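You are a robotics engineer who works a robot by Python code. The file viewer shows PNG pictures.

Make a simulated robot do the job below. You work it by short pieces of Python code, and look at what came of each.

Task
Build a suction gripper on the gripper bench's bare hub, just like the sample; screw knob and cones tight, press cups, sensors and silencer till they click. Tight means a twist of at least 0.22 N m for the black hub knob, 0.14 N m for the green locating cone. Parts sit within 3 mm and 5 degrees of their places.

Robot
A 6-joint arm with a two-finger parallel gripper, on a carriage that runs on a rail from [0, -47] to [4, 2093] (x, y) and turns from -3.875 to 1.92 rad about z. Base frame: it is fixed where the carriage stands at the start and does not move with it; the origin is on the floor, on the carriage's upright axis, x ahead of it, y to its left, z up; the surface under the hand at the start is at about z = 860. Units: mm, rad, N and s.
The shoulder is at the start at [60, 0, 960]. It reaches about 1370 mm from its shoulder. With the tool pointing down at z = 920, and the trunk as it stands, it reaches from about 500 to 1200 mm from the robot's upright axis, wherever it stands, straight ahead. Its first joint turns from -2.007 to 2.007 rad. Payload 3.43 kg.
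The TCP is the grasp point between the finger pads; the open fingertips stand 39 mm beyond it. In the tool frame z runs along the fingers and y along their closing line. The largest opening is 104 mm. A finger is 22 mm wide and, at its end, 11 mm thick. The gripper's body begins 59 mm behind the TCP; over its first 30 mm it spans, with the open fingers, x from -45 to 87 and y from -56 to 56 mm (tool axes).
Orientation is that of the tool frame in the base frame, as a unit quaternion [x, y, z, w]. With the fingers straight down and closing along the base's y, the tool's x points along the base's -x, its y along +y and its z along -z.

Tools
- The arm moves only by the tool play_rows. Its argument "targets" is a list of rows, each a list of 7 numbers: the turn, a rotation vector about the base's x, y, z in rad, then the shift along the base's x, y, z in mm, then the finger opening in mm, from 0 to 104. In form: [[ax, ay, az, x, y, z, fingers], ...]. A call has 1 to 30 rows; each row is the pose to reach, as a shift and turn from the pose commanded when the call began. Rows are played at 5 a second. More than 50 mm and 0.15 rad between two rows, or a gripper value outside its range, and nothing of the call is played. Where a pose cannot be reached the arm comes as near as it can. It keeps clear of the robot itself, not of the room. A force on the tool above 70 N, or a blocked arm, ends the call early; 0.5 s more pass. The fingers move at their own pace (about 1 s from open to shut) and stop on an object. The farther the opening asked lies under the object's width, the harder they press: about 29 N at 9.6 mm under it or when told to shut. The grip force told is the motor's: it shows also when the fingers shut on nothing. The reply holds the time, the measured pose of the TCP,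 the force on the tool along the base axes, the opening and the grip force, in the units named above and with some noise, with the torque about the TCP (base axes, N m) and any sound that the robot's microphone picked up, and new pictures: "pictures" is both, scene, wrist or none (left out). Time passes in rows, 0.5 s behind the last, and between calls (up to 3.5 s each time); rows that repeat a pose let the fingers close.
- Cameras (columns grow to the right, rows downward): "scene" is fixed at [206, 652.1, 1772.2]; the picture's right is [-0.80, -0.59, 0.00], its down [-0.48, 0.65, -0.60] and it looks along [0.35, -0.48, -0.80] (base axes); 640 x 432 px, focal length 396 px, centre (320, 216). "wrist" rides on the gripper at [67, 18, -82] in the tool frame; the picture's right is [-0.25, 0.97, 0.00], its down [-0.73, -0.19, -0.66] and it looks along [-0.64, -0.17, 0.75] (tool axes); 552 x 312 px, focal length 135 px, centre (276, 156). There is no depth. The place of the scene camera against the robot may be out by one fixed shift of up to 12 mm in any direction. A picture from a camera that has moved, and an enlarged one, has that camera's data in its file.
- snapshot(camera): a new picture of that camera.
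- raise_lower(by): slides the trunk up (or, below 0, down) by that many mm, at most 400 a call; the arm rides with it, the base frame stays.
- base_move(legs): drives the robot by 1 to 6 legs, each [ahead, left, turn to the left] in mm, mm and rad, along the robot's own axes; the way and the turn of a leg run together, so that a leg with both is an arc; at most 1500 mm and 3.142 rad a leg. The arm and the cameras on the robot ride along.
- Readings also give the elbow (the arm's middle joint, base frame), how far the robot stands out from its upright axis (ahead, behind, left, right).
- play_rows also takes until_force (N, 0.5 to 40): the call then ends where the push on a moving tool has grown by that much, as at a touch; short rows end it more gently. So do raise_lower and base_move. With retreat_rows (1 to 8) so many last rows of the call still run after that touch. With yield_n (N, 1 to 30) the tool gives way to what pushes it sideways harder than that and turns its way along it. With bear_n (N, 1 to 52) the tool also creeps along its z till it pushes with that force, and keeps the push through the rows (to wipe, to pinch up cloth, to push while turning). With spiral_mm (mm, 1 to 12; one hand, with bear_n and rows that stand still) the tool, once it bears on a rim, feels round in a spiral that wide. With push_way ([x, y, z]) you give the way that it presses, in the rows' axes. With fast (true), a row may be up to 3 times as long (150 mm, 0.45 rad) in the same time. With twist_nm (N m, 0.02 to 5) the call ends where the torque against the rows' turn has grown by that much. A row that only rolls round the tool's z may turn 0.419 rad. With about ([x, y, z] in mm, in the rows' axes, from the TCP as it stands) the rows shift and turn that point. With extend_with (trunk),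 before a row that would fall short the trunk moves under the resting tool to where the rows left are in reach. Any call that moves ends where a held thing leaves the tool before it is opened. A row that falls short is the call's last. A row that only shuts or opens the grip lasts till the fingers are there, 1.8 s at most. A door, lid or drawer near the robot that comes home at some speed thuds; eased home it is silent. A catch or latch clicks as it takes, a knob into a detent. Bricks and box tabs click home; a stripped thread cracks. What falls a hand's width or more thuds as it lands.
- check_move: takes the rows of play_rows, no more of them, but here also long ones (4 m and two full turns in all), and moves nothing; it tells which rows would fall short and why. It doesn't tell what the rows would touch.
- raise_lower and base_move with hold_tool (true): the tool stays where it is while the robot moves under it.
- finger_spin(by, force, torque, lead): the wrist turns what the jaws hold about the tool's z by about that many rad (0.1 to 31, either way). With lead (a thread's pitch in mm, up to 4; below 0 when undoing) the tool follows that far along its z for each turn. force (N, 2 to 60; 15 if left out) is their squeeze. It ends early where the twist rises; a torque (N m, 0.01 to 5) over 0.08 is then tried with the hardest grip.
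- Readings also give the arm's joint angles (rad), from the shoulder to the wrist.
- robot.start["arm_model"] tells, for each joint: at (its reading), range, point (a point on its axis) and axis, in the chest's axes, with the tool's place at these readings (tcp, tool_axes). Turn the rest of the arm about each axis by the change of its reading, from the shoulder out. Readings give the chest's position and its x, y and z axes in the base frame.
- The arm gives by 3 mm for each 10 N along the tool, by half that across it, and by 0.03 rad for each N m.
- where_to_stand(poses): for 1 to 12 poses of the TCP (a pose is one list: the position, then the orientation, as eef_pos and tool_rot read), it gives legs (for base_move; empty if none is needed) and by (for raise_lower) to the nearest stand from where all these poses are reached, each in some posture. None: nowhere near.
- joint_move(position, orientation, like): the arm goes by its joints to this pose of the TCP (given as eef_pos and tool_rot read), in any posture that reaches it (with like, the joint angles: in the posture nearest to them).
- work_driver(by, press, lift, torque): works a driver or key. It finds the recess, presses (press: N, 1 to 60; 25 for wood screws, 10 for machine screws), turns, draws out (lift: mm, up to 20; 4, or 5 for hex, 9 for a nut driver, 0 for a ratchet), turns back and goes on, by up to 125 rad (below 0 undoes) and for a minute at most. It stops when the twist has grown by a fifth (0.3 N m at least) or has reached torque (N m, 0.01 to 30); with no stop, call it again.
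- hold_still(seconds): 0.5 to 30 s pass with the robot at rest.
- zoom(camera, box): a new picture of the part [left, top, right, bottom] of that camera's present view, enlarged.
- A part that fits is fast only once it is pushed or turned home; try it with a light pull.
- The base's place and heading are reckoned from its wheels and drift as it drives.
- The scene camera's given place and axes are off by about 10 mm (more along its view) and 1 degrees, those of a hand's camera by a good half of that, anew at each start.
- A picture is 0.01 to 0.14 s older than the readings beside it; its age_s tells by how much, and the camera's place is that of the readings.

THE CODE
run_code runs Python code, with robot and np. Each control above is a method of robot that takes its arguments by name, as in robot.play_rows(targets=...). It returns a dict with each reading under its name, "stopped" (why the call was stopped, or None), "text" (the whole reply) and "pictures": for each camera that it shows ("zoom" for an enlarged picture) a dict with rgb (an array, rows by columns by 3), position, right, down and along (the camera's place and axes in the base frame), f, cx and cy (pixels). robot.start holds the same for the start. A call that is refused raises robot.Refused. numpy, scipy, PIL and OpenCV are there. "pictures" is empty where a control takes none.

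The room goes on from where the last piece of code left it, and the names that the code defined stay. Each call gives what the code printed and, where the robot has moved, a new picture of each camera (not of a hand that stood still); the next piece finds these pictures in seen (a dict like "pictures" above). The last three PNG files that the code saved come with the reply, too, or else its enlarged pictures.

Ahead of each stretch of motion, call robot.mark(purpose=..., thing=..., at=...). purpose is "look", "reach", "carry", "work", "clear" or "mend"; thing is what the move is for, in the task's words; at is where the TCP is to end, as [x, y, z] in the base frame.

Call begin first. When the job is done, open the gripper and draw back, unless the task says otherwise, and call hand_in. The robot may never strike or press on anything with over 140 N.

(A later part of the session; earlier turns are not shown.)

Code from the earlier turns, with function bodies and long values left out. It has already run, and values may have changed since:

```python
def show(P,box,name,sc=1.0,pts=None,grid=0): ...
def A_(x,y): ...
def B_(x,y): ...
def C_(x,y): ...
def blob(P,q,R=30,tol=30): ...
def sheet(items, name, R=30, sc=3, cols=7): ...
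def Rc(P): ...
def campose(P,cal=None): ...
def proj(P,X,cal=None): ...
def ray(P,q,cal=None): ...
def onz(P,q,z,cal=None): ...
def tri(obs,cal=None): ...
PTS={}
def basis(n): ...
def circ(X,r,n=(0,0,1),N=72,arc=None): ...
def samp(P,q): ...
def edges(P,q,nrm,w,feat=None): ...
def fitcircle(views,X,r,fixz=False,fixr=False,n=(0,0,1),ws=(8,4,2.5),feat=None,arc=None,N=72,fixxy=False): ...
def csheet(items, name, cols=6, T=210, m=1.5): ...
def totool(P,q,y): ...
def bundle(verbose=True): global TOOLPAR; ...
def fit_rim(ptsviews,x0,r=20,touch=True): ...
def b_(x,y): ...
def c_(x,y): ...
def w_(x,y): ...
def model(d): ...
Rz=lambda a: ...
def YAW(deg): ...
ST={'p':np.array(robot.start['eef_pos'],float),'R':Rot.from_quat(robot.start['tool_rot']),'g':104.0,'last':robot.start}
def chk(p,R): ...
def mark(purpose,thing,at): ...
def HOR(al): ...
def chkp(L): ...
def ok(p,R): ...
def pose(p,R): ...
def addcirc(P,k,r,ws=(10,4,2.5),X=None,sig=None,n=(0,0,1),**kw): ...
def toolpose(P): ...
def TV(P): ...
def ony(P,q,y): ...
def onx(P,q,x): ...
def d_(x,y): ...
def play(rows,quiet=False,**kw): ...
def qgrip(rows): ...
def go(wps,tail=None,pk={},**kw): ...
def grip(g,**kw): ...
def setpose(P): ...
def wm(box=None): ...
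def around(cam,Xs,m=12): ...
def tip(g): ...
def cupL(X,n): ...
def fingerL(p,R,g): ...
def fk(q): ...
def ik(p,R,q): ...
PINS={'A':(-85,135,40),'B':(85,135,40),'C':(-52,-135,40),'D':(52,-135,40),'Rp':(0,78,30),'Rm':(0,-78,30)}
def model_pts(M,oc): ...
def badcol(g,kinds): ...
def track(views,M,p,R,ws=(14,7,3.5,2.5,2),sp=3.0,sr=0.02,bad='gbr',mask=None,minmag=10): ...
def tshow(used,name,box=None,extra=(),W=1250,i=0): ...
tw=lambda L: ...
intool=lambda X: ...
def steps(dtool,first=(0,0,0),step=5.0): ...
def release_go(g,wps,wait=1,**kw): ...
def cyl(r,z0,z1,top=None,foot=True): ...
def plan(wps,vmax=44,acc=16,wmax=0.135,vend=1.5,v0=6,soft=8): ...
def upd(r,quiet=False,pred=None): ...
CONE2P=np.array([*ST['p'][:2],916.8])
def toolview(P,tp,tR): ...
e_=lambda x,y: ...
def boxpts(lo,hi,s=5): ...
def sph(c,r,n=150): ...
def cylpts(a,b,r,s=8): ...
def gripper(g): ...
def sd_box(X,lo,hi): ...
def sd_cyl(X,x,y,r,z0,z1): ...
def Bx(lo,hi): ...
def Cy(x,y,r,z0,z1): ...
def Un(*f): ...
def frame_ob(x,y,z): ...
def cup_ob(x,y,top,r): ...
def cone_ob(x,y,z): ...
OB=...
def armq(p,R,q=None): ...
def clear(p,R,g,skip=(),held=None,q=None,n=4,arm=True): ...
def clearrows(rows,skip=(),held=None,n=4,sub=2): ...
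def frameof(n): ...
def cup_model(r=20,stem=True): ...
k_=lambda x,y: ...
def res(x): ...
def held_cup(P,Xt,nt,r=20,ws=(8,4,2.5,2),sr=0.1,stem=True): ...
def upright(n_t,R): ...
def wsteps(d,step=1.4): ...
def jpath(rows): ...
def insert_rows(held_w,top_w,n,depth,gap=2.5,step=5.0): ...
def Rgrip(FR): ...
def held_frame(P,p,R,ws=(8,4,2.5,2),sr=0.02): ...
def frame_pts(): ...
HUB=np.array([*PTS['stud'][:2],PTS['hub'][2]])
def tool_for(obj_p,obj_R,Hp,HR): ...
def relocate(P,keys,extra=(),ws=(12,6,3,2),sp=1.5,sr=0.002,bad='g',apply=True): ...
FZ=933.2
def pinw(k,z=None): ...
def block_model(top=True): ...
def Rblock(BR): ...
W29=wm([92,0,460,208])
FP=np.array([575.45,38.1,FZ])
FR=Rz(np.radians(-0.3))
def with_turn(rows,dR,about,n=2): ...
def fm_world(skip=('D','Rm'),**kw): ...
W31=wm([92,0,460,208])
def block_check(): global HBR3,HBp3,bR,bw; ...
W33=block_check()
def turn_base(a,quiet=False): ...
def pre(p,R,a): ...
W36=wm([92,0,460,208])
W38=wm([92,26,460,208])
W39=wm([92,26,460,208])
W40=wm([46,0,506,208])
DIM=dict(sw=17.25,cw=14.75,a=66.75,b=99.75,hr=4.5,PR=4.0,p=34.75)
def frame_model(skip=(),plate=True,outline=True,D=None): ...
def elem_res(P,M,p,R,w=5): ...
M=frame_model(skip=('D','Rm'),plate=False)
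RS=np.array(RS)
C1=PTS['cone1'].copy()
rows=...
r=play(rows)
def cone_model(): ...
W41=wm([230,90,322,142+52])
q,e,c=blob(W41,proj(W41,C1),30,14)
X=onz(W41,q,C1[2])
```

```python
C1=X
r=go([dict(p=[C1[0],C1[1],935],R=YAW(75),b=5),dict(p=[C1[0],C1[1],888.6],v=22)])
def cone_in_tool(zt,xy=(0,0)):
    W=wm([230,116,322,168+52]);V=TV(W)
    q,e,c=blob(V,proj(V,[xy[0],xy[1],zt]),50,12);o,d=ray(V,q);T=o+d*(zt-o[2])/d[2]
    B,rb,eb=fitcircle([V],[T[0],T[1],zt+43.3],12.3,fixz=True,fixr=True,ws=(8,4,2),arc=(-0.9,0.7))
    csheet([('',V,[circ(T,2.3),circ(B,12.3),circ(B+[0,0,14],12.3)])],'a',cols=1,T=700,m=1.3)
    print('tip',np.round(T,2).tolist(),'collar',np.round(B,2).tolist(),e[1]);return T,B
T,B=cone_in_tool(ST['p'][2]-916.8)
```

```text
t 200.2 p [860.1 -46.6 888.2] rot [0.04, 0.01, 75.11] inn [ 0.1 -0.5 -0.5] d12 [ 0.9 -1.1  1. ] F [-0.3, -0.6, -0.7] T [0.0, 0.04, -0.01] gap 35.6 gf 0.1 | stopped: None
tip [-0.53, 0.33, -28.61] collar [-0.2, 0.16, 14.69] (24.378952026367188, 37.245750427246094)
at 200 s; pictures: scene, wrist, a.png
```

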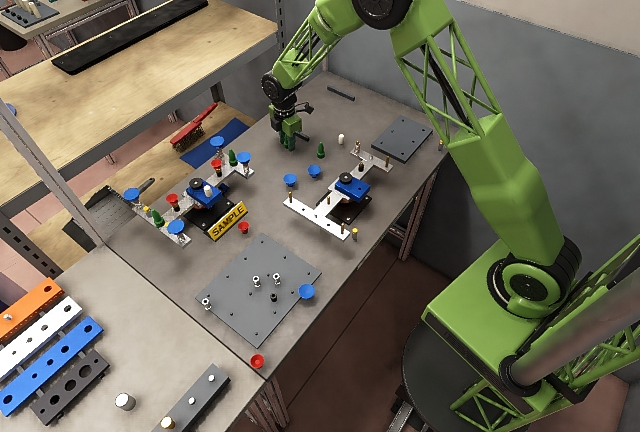

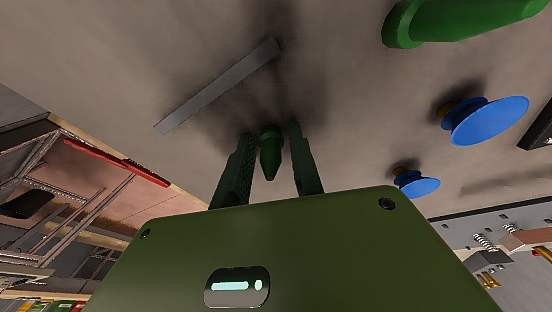

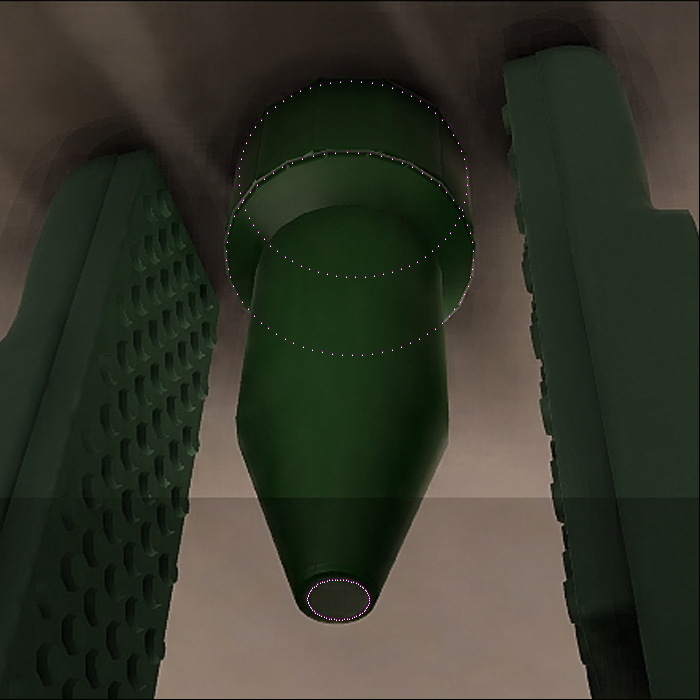

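```python
r=grip(19)
T,B=cone_in_tool(T[2],T[:2]); HC=B+[0,0,14]
del OB['cone1']
SM=FP+FR@[0,-135,13.5]
Rh=YAW(138); ph=SM+[0,0,6]-Rh.apply(HC)
rows=plan([dict(p=ST['p']+[-10,0,120],b=70),dict(p=ph+[0,0,52],R=Rh,b=30),dict(p=ph,v=18)])
print(len(rows),clearrows(rows,held=cylpts(HC,HC-[0,0,14],12.5,5)),robot.check_move(targets=rows)['text'][:100])
mark('carry','green cone',ph-[0,0,12])
r=play(rows)
W42=wm([138,0,460,208])
u=relocate(W42,['cupA'],extra=fm_world(),sp=2,sr=.003,bad='g')
print('stud in tool',intool(SM),HC,r['joint angles'])
tshow(u,'b',extra=[circ(SM,3.2),circ(SM-[0,0,13.5],4)])
```

```text
t 201.0 p [860.1 -46.6 888.2] rot [0.06, 0.01, 75.18] inn [-0.1  0.   0.1] d12 [ 0.8 -1.1  1. ] F [0.0, -0.8, -0.3] T [-0.01, -0.03, 0.0] gap 24.7 gf 14.5 | stopped: None
    mean force: [0.11, -0.03, -0.14]
tip [-1.45, -0.53, -28.61] collar [-0.7, -0.32, 14.69] (22.628591537475586, 37.075439453125)
15 [(5.5, 'frame', 'held', 15), (6.9, 'table', 'held', 1), (39.1, 'bars', 'fingers', 1), (64.2, 'cone2', 'body', 1)] every row is in reach
t 204.4 p [575.9 -98.1 982.1] rot [0.02, -0.02, 137.94] inn [ 1.1 -0.6  0.9] d12 [ 2.6  1.3 -1. ] F [0.8, -0.3, 0.2] T [0.01, 0.0, 0.01] gap 24.7 gf 14.2 | stopped: None
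track: shift [-0.18, 0.67, 0.76] turn [-0.01, 0.11, 0.15] n 238 med 0.26 in 0.88
tool at [576.1 -98.8 981.3]
stud in tool [-2.3 -0.4 34.6] [-0.7 -0.3 28.7] [-0.059, 0.354, 0.0, 2.339, 0.002, 0.449, -2.569]
at 204 s; pictures: scene, wrist, a.png, b.png
```

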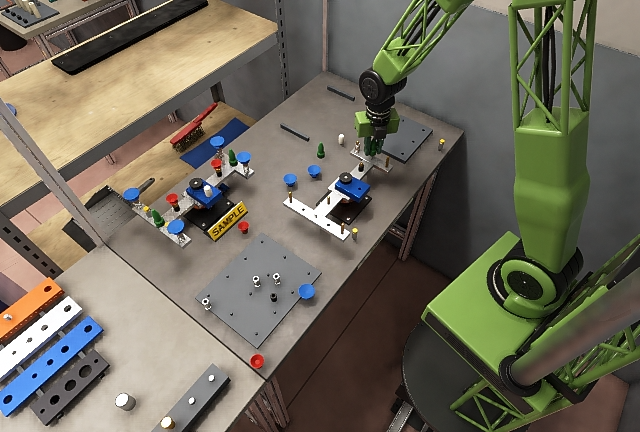

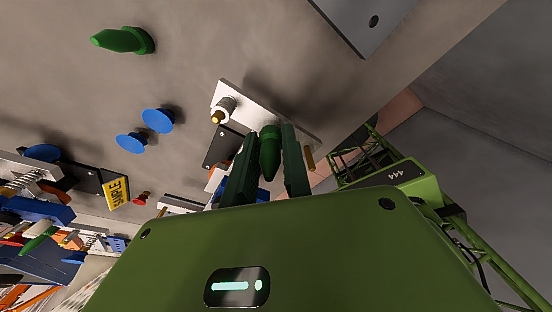

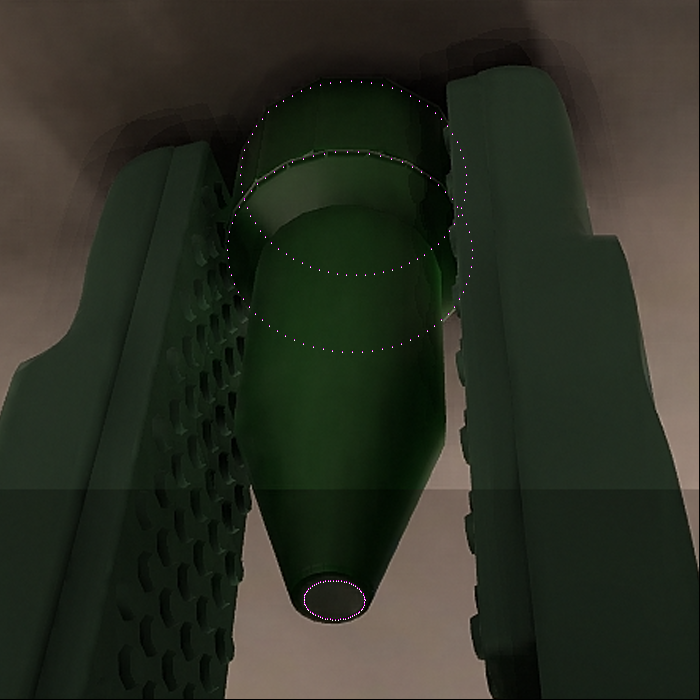

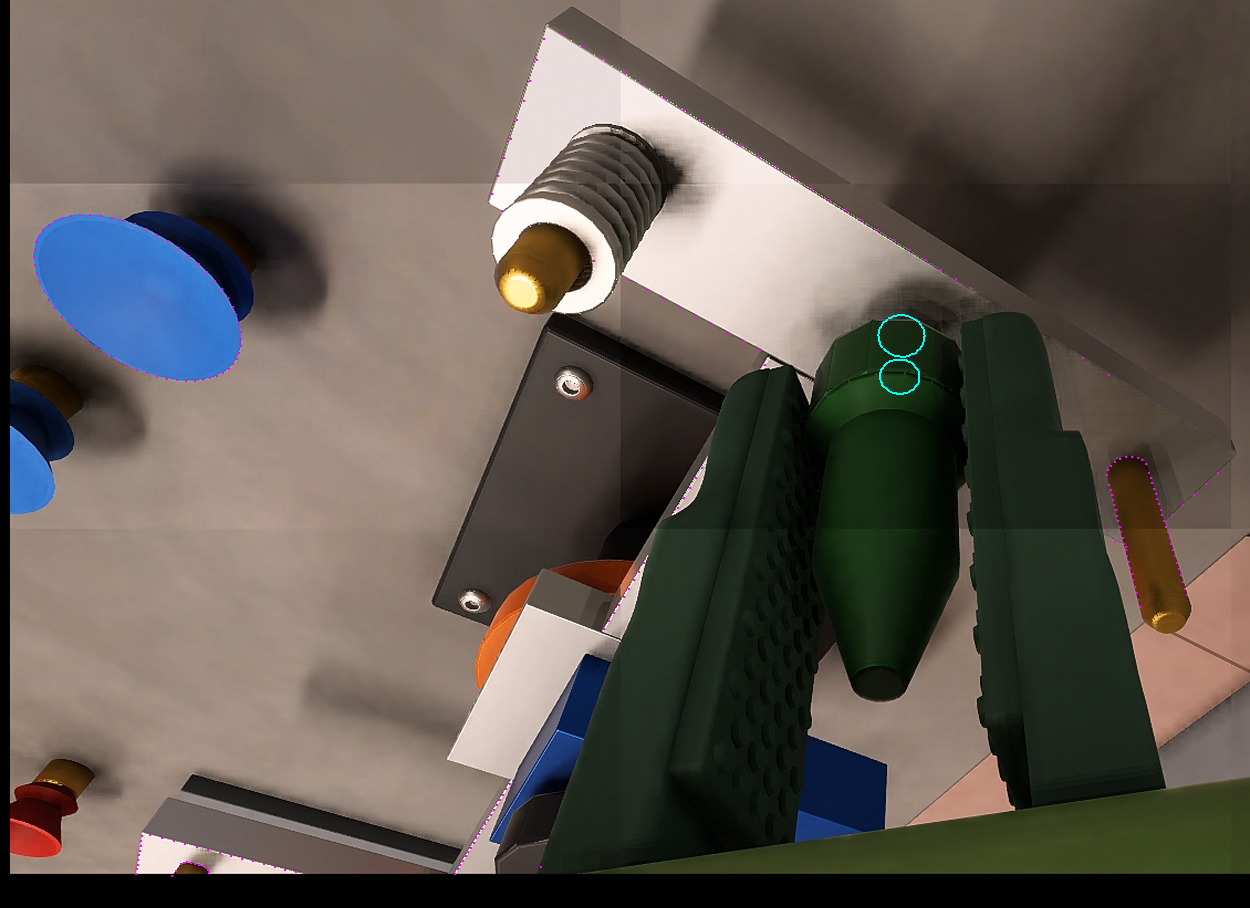

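```python
HC=np.array([-0.3,-0.2,27.9])
r=play(insert_rows(tw(HC),SM,[0,0,1],12.5,step=2.5),until_force=5)
W43=wm([138,0,460,208])
u=relocate(W43,['cupA'],extra=fm_world(),sp=2,sr=.003,bad='g')
print('stud in tool',intool(SM),'cone foot above frame',tw(HC)[2]-FZ)
T,B=cone_in_tool(-29.4,T[:2])
```

```text
t 206.5 p [574.5 -96.9 966.3] rot [-0.03, -0.05, 137.82] inn None d12 [-0.1  0.1  0.2] F [-0.6, 0.0, -0.3] T [0.03, -0.01, 0.05] gap 24.7 gf 13.9 | stopped: stopped in row 8: the force on the tool changed by as much as was asked; the commanded pose now lies on the row's line, as far along as the tool got
track: shift [-0.19, -0.09, -0.12] turn [-0.09, 0.05, 0.06] n 180 med 0.28 in 0.86
tool at [574.7 -96.9 966.4]
stud in tool [ 0.1  0.  19.7] cone foot above frame 5.325676459240867
tip [5.73, 1.37, -29.4] collar [6.77, 3.22, 13.9] (84.88876342773438, 89.83261108398438)
at 206 s; pictures: scene, wrist, a.png
```

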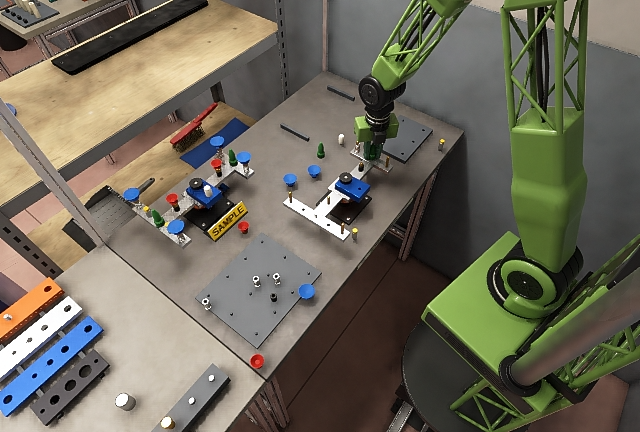

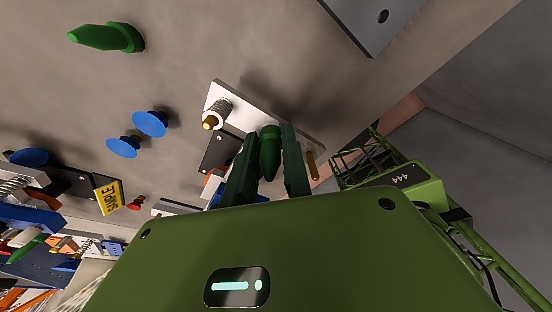

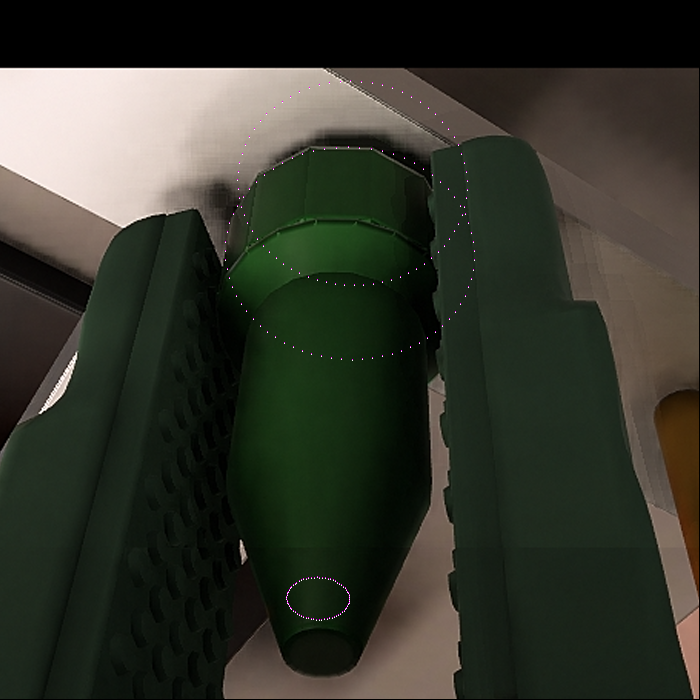

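```python
mark('work','green cone',ST['p']-[0,0,5])
def long_stroke(total,off=(0,0,0),bear=4,tw_=0.1):
    zt=ST['R'].apply([0,0,1]); ang=np.r_[0.15,0.45,np.arange(0.85,total-0.35,0.4),total-0.15,total]
    rows=[[*map(float,zt*a_),0,0,0,float(ST['g'])] for a_ in ang]
    return play(rows,bear_n=bear,twist_nm=tw_,about=[float(v) for v in ST['R'].apply(off)])
r=long_stroke(5.3,[-0.2,-0.1,0],tw_=0.12)
W44=wm([138,0,460,208])
u=relocate(W44,['cupA','hs3','hs4'],extra=fm_world(),sp=2,sr=.005,bad='g')
print('stud in tool',intool(SM),'cone foot above frame',tw(HC)[2]-FZ,r['joint angles'])
tshow(u,'a',extra=[tw(circ(HC,12.3)),tw(circ(HC-[0,0,57.3],2.3))])
```

```text
t 212.1 p [575.2 -96.  964.9] rot [-0.04, -0.2, -165.84] inn None d12 [ 0.1  2.1 -0. ] F [-3.1, -2.6, 3.9] T [-0.02, 0.02, -0.02] gap 24.7 gf 13.8 | stopped: None
track: shift [0.74, 1.13, -0.48] turn [-0.2, 0.08, 0.13] n 125 med 0.44 in 0.89
tool at [574.5 -97.1 965.4]
stud in tool [ 0.3 -0.1 18.7] cone foot above frame 4.289596762649808 [-0.065, 0.379, 0.0, 2.354, -0.005, 0.408, 2.742]
at 212 s; pictures: scene, wrist, a.png
```

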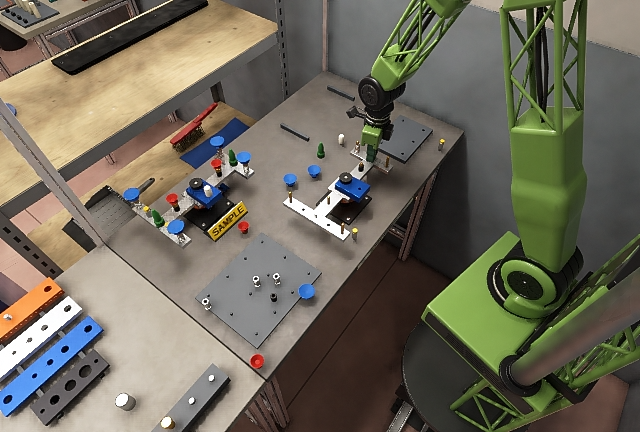

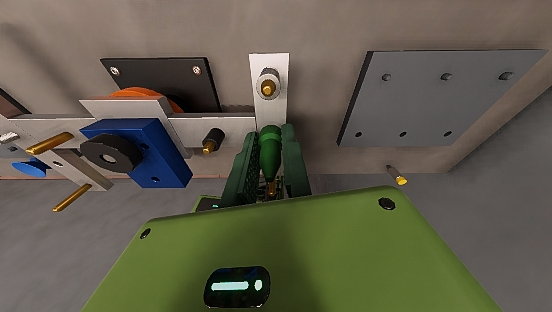

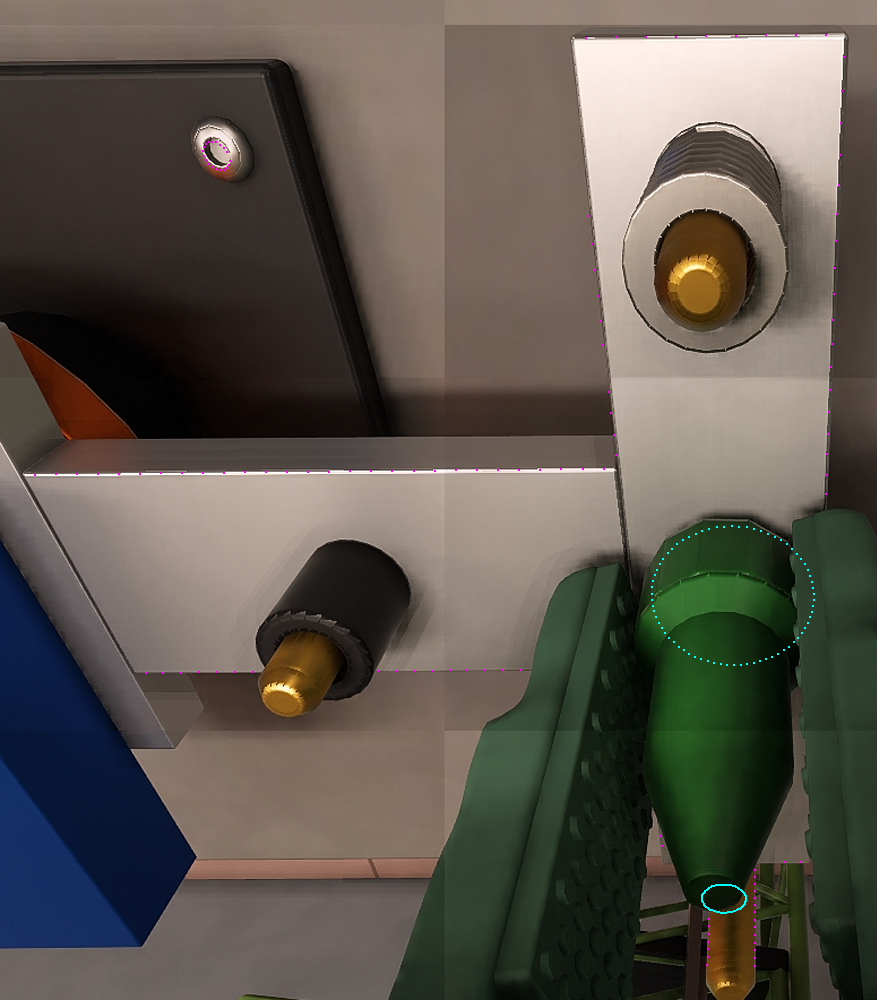

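```python
def ease(total,n=14):
    w=np.r_[0.45,0.85,np.ones(n-4),0.85,0.45];return np.cumsum(w)/w.sum()*total
def stroke(total,lead,gopen,gshut,shift=(0,0,0),**kw):
    """open, wind back, shut, turn on"""
    zt=ST['R'].apply([0,0,1]);sh=np.array(shift,float);E=ease(total)
    rows=[[0,0,0,0,0,0,float(gopen)]]+[[*map(float,-zt*a_),*map(float,sh*min(1,(i+1)/4)),float(gopen)] for i,a_ in enumerate(E)]
    play(rows,quiet=True)
    zt=ST['R'].apply([0,0,1])
    rows=[[0,0,0,0,0,0,float(gshut)]]+[[*map(float,zt*a_),*map(float,zt*lead*a_/2/np.pi),float(gshut)] for a_ in E]
    return play(rows,**kw)
def foot_height(S,k):
    """how high the cone's tip stands, from the scene camera"""
    P=around('scene',[S+[0,0,30]],m=10);return P
r=stroke(5.3,1.25,33,21,shift=[0,0,3.2],twist_nm=0.1)
W45=wm([138,0,460,208])
u=relocate(W45,['hs3','hs4'],extra=fm_world(),sp=2,sr=.005,bad='g')
print('stud in tool',intool(SM),r['joint angles'])
csheet([('',W45,[circ(SM+[0,0,-13.5+3.2],12.3),circ(SM+[0,0,-13.5+3.2+14],12.3),circ(SM+[0,0,-13.5+3.2+57.3],2.3)])],'a',cols=1,T=700,m=1.3)
```

```text
Traceback (most recent call last):
  File "code93", line 15, in <module>
    r=stroke(5.3,1.25,33,21,shift=[0,0,3.2],twist_nm=0.1)
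  File "code93", line 8, in stroke
    play(rows,quiet=True)
    ~~~~^^^^^^^^^^^^^^^^^
  File "code27", line 27, in play
    r=robot.play_rows(targets=rows,**kw); ST['g']=rows[-1][6]
Refused: row 4 steps farther than a row can; nothing moved
at 212 s; pictures: scene, wrist
```

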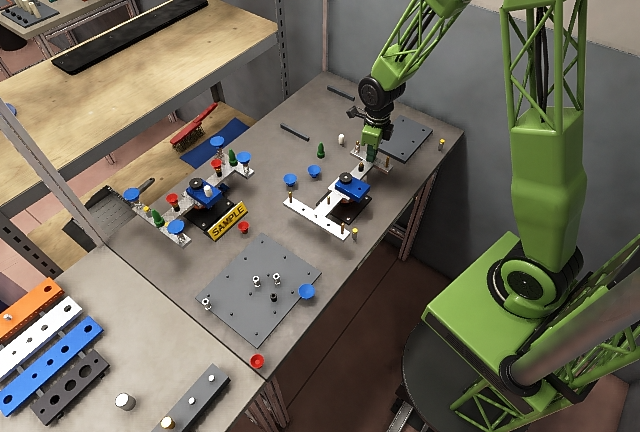

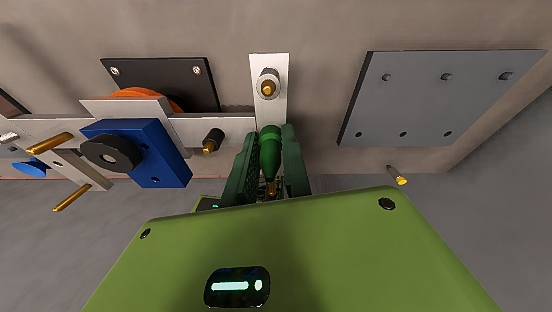

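```python
def stroke(total,lead,gopen,gshut,shift=(0,0,0),**kw):
    """open, wind back, shut, turn on"""
    zt=np.array([0,0,-1.]);sh=np.array(shift,float);E=ease(total,int(np.ceil(total/0.405+1.4)))
    rows=[[0,0,0,0,0,0,float(gopen)]]+[[*map(float,-zt*a_),*map(float,sh*min(1,(i+1)/4)),float(gopen)] for i,a_ in enumerate(E)]
    play(rows,quiet=True)
    rows=[[0,0,0,0,0,0,float(gshut)]]+[[*map(float,zt*a_),*map(float,zt*lead*a_/2/np.pi),float(gshut)] for a_ in E]
    return play(rows,**kw)
r=stroke(5.3,1.25,33,21,shift=[0,0,3.2],twist_nm=0.1)
def cone_look(S,h,keys=('hs1','hs2','hs3','hs4')):
    W=wm([138,0,460,208])
    u=relocate(W,keys,extra=fm_world(skip=SKIP),sp=2,sr=.005,bad='g')
    f=S-[0,0,13.5]
    X,rr,e=fitcircle([W],f+[0,0,h+57.3],2.25,fixxy=True,fixr=True,ws=(10,5,2))
    print('stud in tool',intool(S),'foot above bar by the tip',round(X[2]-57.3-FZ,2),ST['last']['joint angles'])
    csheet([('',W,[circ(X-[0,0,57.3],12.3),circ(X-[0,0,43.3],12.3),circ(X,2.3)])],'a',cols=1,T=700,m=1.3)
    return W
SKIP=('D','Rm')
W45=cone_look(SM,3.2)
```

```text
t 221.3 p [573.7 -97.6 966.5] rot [0.2, 0.08, -165.8] inn [-1.7 -1.6  0.1] d12 [ 0.3 -0.   0.2] F [-3.6, -1.4, 0.4] T [-0.08, 0.13, 0.0] gap 24.4 gf 10.6 | stopped: None
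track: shift [-0.64, -0.32, 0.55] turn [-0.3, 0.03, -0.54] n 132 med 0.32 in 0.86
tool at [574.3 -97.2 966. ]
stud in tool [ 0.4 -0.1 19.3] foot above bar by the tip 4.61 [-0.061, 0.377, 0.0, 2.356, 0.01, 0.407, 2.721]
at 221 s; pictures: scene, wrist, a.png
```

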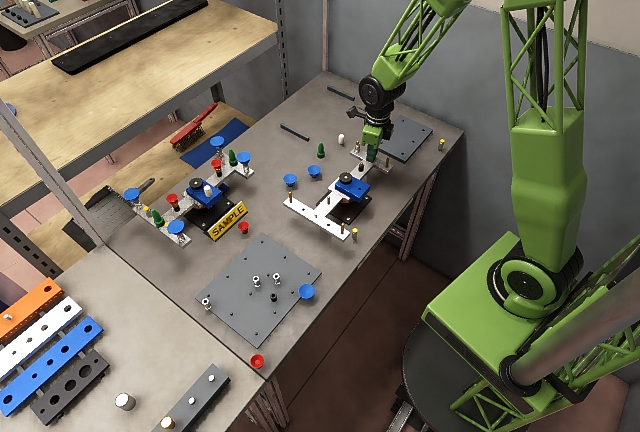

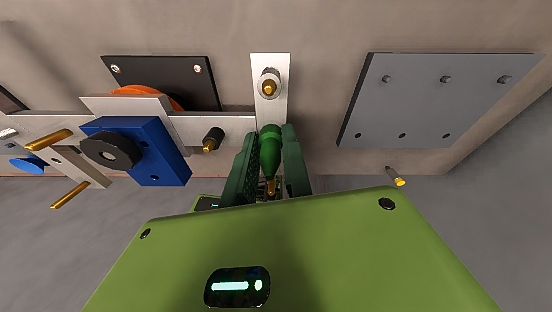

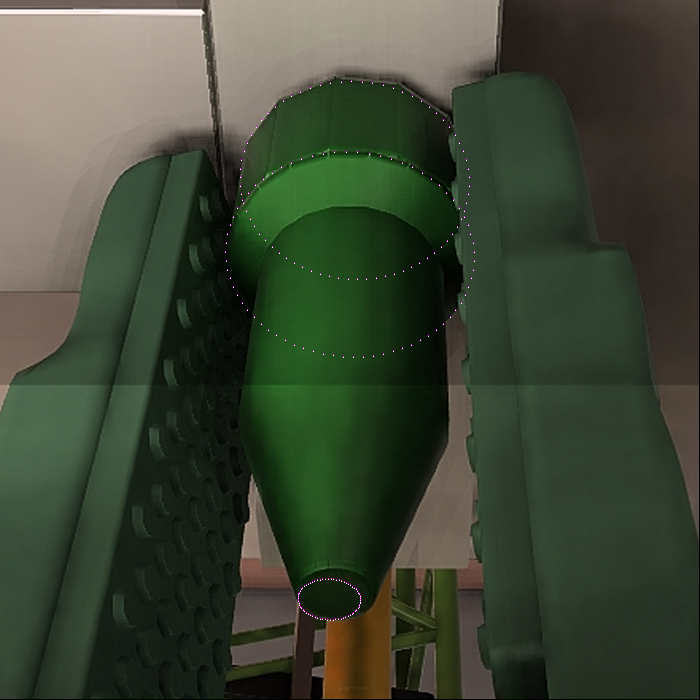

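```python
def cone_h(W,S):
    f=S-[0,0,13.5]
    p,R,u=track([W],frame_model(skip=SKIP,plate=False),FP,FR,ws=(4,2),bad='gb',sr=.002);f=p+R@(FR.T@(f-FP))
    X,rr,e=fitcircle([W],f+[0,0,4+57.3],2.25,fixz=True,ws=(14,7,3,2))
    o,d=ray(W,proj(W,X));t=((f-o)[:2]@d[:2])/(d[:2]@d[:2]);Y=o+d*t
    print('foot above bar',round(Y[2]-57.3-f[2],2),'side miss',np.round((Y-f)[:2],2).tolist(),'r',round(rr,2))
    return ('',W,[circ(X,rr),circ(X-[0,0,57.3],12.3)])
csheet([cone_h(W_,SM) for W_ in (W43,W44,W45)],'a',cols=3,T=420,m=1.2)
```

```text
track: shift [0.03, -0.03, -0.01] turn [-0.02, -0.02, -0.01] n 136 med 0.36 in 0.84
foot above bar 5.62 side miss [-0.02, -0.01] r 3.07
track: shift [-0.03, 0.01, 0.05] turn [0.02, 0.05, 0.01] n 106 med 0.32 in 0.94
foot above bar 5.22 side miss [-0.03, -0.35] r 3.02
track: shift [-0.01, 0.01, 0.04] turn [0.02, 0.04, -0.0] n 114 med 0.23 in 0.93
foot above bar 4.16 side miss [-0.03, -0.46] r 2.96
at 221 s; pictures: a.png
```

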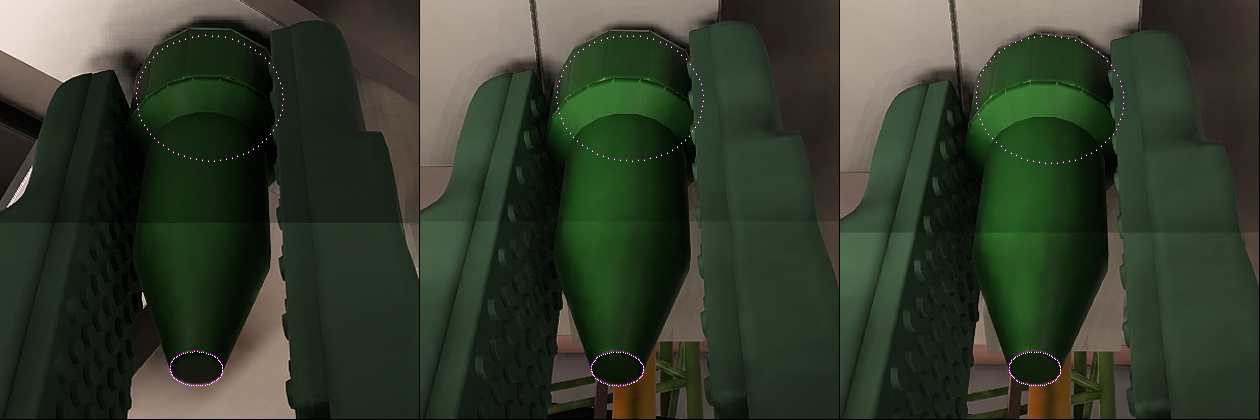

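```python
r=stroke(5.3,1.25,33,21,shift=[-0.4,-0.2,0],twist_nm=0.1)
if r['stopped'] is None: r=stroke(5.3,1.25,33,21,twist_nm=0.1)
W46=wm([138,0,460,208]);u=relocate(W46,['hs3','hs4'],extra=fm_world(),sp=2,sr=.005,bad='g')
csheet([cone_h(W46,SM)],'a',cols=1,T=600,m=1.2);print(r['joint angles'])
```

```text
t 230.7 p [574.9 -97.1 965.4] rot [0.14, 0.21, -165.4] inn [ 0.6 -1.3  0.2] d12 [-0.6  2.7  0.8] F [-0.8, -0.1, -0.4] T [0.0, 0.04, 0.03] gap 24.9 gf 9.0 | stopped: None
t 239.5 p [574.6 -97.  963.6] rot [0.19, 0.18, -165.49] inn [ 0.3  0.2 -0.8] d12 [ 0.2  0.3 -0.4] F [2.9, 2.8, -0.4] T [0.0, -0.02, 0.03] gap 24.4 gf 7.0 | stopped: None
track: shift [0.01, 0.2, 0.27] turn [-0.21, 0.2, 0.16] n 131 med 0.45 in 0.87
tool at [574.6 -97.2 963.4]
track: shift [-0.02, 0.02, 0.12] turn [0.04, 0.07, 0.01] n 113 med 0.35 in 0.93
foot above bar 4.38 side miss [-0.03, -0.34] r 0.01
[-0.061, 0.38, 0.0, 2.36, 0.01, 0.396, 2.719]
at 240 s; pictures: scene, wrist, a.png
```

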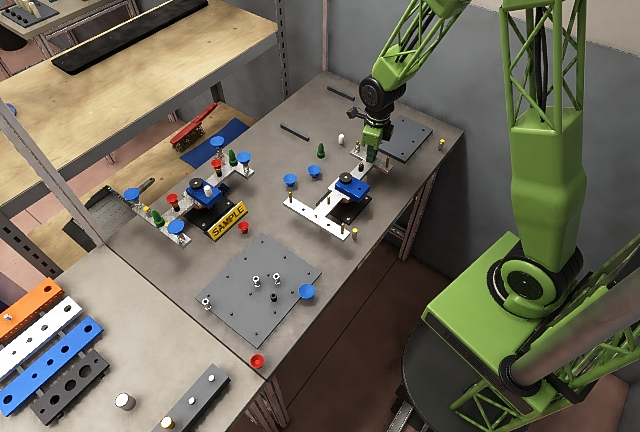

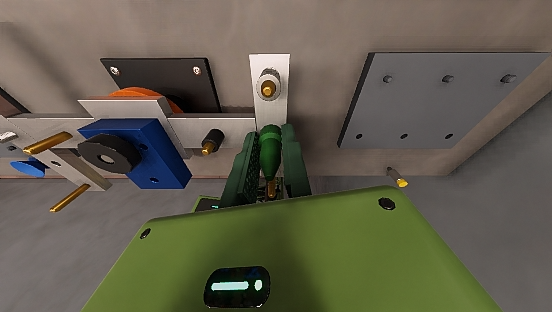

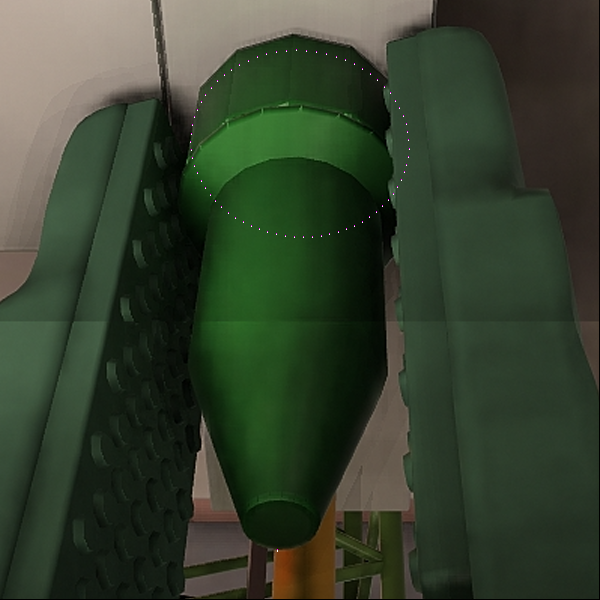

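```python
r=robot.finger_spin(by=14,force=12,torque=0.21,lead=1.25); upd(r); ST['g']=float(r['finger_gap']); print(r['joint angles'])
W47=wm([138,0,460,208]);u=relocate(W47,['hs1','hs2','hs3','hs4'],extra=fm_world(),sp=2,sr=.005,bad='g')
f=SM-[0,0,13.5];L=[circ(f,12.3),circ(f+[0,0,14],12.3),circ(f+[0,0,57.3],2.3)]
S9=around('scene',[f,f+[0,0,57]],m=8)
csheet([('',W47,L),('',S9,L)],'a',cols=2,T=620,m=1.3)
```

```text
t 275.9 p [574.8 -97.4 961.5] rot [0.46, -0.38, 88.6] inn None d12 [ 0.6  0.3 -1.4] F [0.1, -0.1, 0.6] T [0.02, 0.01, 0.01] gap 36.6 gf 0.1 | stopped: the twist at the wrist rose to the torque asked for
    mean force: [0.04, -0.06, -0.15] / fingers rolled: 3.491 / strokes: 5
[-0.059, 0.384, 0.0, 2.358, 0.024, 0.4, -1.731]
track: shift [-0.1, -0.33, 0.27] turn [0.25, -0.11, 0.14] n 153 med 0.5 in 0.9
tool at [574.9 -97.  961.2]
at 276 s; pictures: scene, wrist, a.png
```

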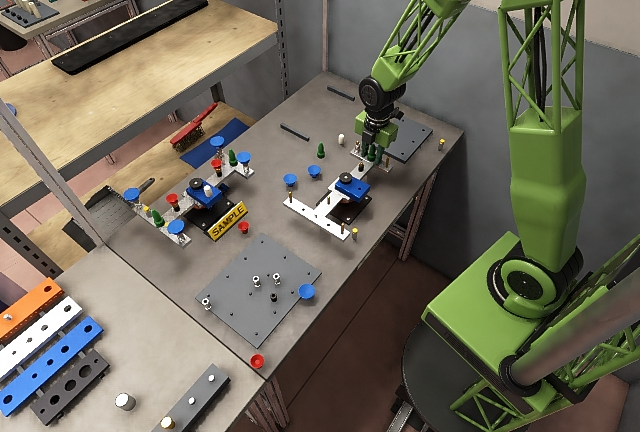

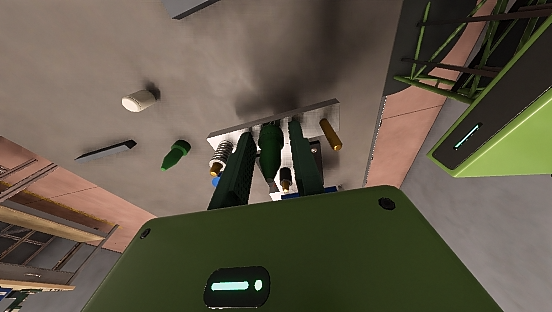

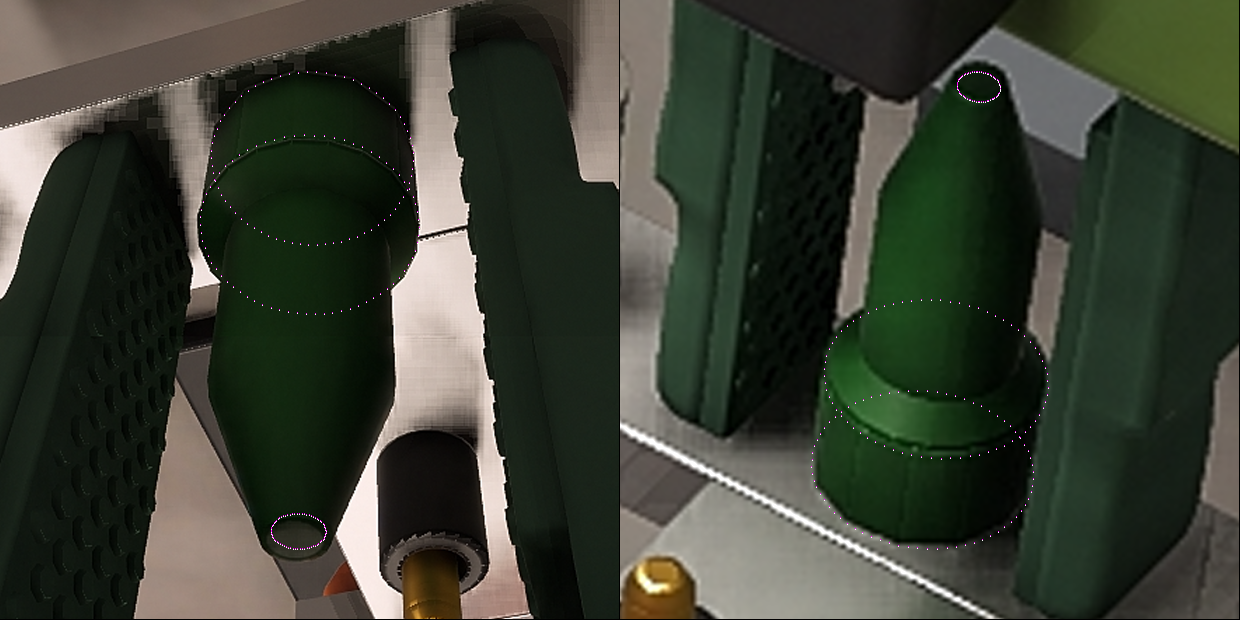

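```python
OB['coneM']=cone_ob(SM[0],SM[1],FZ+.5)
C2=CONE2P.copy()
mark('clear','green cone',ST['p']+[0,0,65])
rows=qgrip(plan([dict(p=ST['p']+[0,0,85],b=22),dict(p=[C2[0],C2[1],1010],R=YAW(100),b=35),dict(p=[C2[0],C2[1],948],v=24)]))
print(len(rows),clearrows(rows),clear(np.array([C2[0],C2[1],888.6]),YAW(100),36)[0])
mark('reach','green cone',[C2[0],C2[1],888.6])
r=play(rows)
W48=wm([230,90,322,142+52])
X,rr,e=fitcircle([W48],C2,2.3,fixz=True,fixr=True,ws=(12,6,3,2));print(X,e)
csheet([('',W48,[circ(X,2.3),circ(X-[0,0,43.3],12.3),circ(X-[0,0,57.3],12.3)])],'a',cols=1,T=600,m=1.3)
```

```text
11 [(5.6, 'coneM', 'fingers', 1), (7.8, 'frame', 'fingers', 1), (13.9, 'cone2', 'fingers', 11), (61.8, 'table', 'fingers', 11)] [(2.5, 'table', 'fingers'), (5.4, 'cone2', 'fingers'), (48.3, 'frame', 'body'), (52.2, 'bars', 'fingers')]
t 278.4 p [743.3 -75.4 949.1] rot [0.09, -0.03, 100.06] inn [-1.9  0.1  1.4] d12 [0.2 0.6 0.2] F [0.4, -0.6, -0.5] T [0.01, -0.02, -0.03] gap 36.6 gf 0.1 | stopped: None
[745.4 -74.8 916.8] 0.26409511547352715
at 278 s; pictures: scene, wrist, a.png
```

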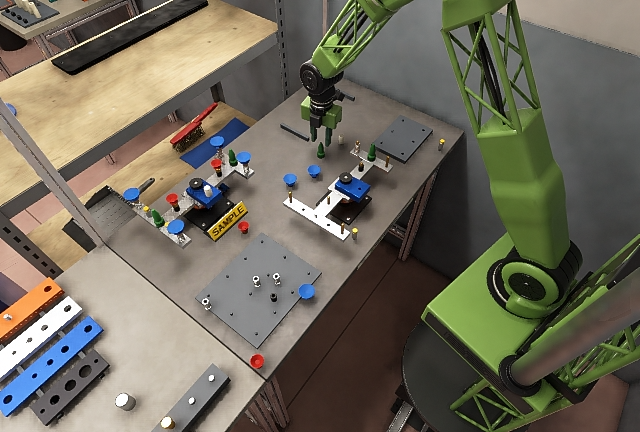

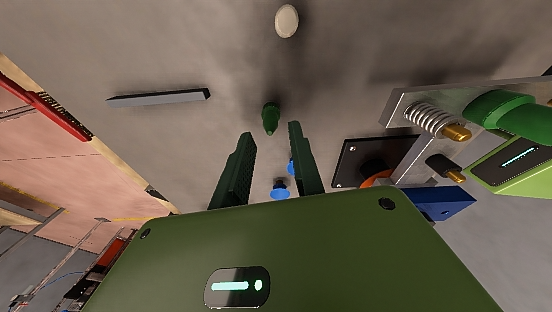

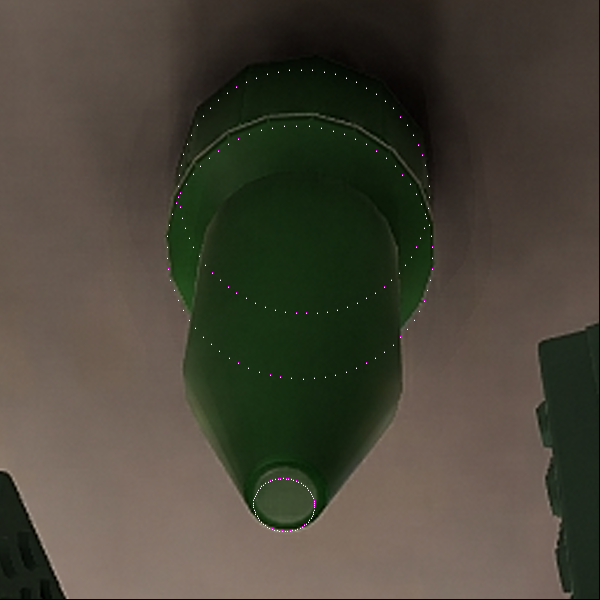

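```python
Bc,rb,eb=fitcircle([TV(W48)],intool(X-[0,0,43.3])+[1,0,0],12.3,fixz=True,fixr=True,ws=(5,3,2),arc=(-0.9,0.9));X=tw(Bc);print(X,eb)
r=go([dict(p=[X[0],X[1],935],R=YAW(100),b=5),dict(p=[X[0],X[1],890.4],v=22)])
def collar(zt,xy=(0,0),show_=True):
    W=wm([230,104,322,156+52]);V=TV(W)
    B,rb,eb=fitcircle([V],[xy[0],xy[1],zt],12.3,fixz=True,fixr=True,ws=(9,4,2),arc=(-0.9,0.7))
    csheet([('',V,[circ(B-[0,0,43.3],2.3),circ(B,12.3),circ(B+[0,0,14],12.3)])],'a',cols=1,T=600,m=1.3)
    print('collar',np.round(B,2).tolist(),round(eb,2));return B
B=collar(ST['p'][2]-873.5)
```

```text
[745.  -75.7 873.5] 0.28413999753435265
t 279.7 p [746.5 -75.7 888.4] rot [0.09, -0.03, 100.07] inn [ 1.9  0.  -2.5] d12 [ 0.6 -0.9  0.2] F [0.9, 0.4, 0.2] T [0.01, 0.01, 0.01] gap 36.6 gf 0.2 | stopped: None
collar [-0.13, 1.02, 14.87] 0.34
at 280 s; pictures: scene, wrist, a.png
```

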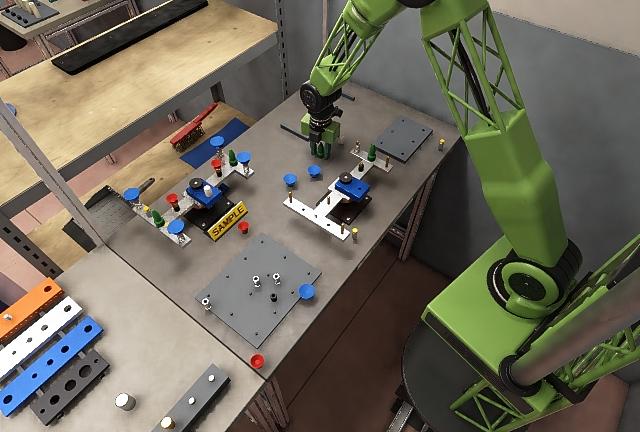

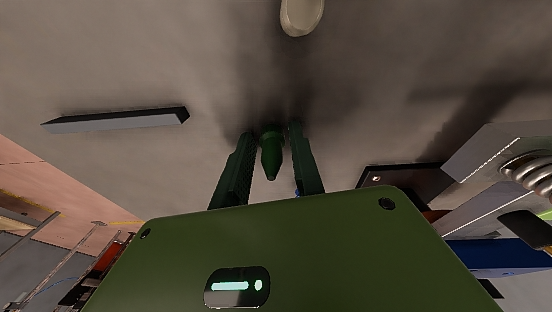

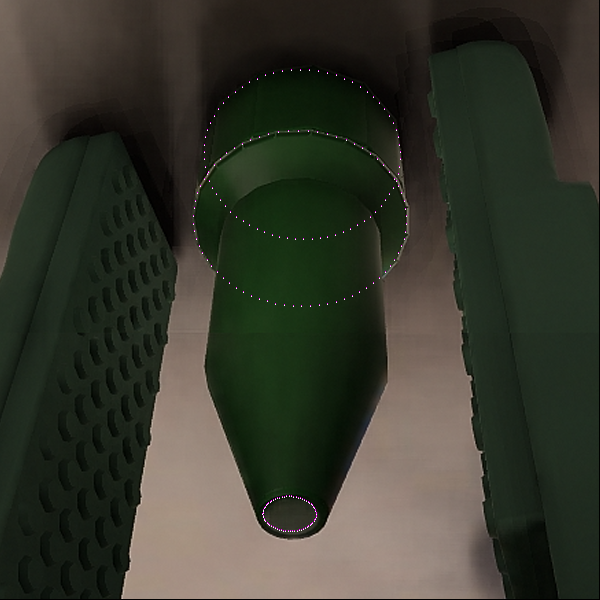

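```python
r=grip(19)
B=collar(B[2]-0.7,[B[0],0]); HC=B+[0,0,14]
del OB['cone2']
SP=FP+FR@[0,135,13.5]
Rh=YAW(165); ph=SP+[0,0,6]-Rh.apply(HC); a=0.39
p1,R1=pre(ph+[0,0,52],Rh,a)
rows=plan([dict(p=ST['p']+[-10,2,135],R=YAW(110),b=70),dict(p=p1,R=R1)],soft=0,vend=8)
print(len(rows),clearrows(rows,held=cylpts(HC,HC-[0,0,14],12.5,5)),robot.check_move(targets=rows)['text'][:100])
mark('carry','green cone',ph-[0,0,12])
r=play(rows)
r=turn_base(a)
r=go([dict(p=ph+[0,0,30],R=Rh,b=10),dict(p=ph,v=18)])
W49=wm([138,0,460,208])
u=relocate(W49,['cupA','cupB','sen1'],extra=fm_world(),sp=3,sr=.004,bad='g',ws=(20,10,5,3,2))
print('stud in tool',intool(SP),HC,r['joint angles'])
tshow(u,'b')
```

```text
t 280.5 p [746.6 -75.7 888.3] rot [0.15, -0.06, 100.12] inn [ 0.3  0.1 -0.1] d12 [ 0.5 -0.9  0.2] F [0.7, 0.0, 0.0] T [-0.01, -0.02, -0.01] gap 24.6 gf 13.6 | stopped: None
    mean force: [0.13, 0.12, -0.13]
collar [-0.48, -0.57, 14.17] 0.34
9 [(7.2, 'table', 'held', 1), (24.9, 'coneM', 'fingers', 9), (34.1, 'frame', 'fingers', 7), (57.0, 'cupA', 'fingers', 1)] every row is in reach
t 283.0 p [ 597.8  -60.  1034.8] rot [0.01, -0.15, 142.71] inn [-0.5 -0.8  2.4] d12 [ 1.1  0.8 -0.4] F [-0.3, 0.9, 0.6] T [-0.02, 0.03, -0.03] gap 24.6 gf 13.6 | stopped: None
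t 284.6 p [ 575.3  173.9 1036. ] rot [0.17, -0.56, 165.34] inn None d12 [2.3 1.1 0.1] F [0.6, 0.2, -0.2] T [-0.02, -0.01, 0.0] gap 24.6 gf 13.6 | stopped: None
    base [1.7, -1.2, -0.224] -> [-1.6, 1.9, 0.171] [1.0, 0.6, 959.9] [0.9854, 0.1701, 0.0]
t 286.0 p [576.3 172.2 980. ] rot [-0.12, 0.01, 164.96] inn [-0.2 -0.3 -1.1] d12 [ 0.1  1.5 -0.2] F [-0.6, 0.5, -0.6] T [0.03, 0.0, -0.03] gap 24.6 gf 13.3 | stopped: None
track: shift [-1.05, 0.51, 0.15] turn [0.08, 0.27, 0.21] n 272 med 0.27 in 0.85
tool at [577.3 171.7 979.8]
stud in tool [-1.7 -1.1 33.1] [-0.5 -0.6 28.2] [-0.133, 0.374, 0.0, 2.306, -0.005, 0.459, -2.567]
at 286 s; pictures: scene, wrist, a.png, b.png
```

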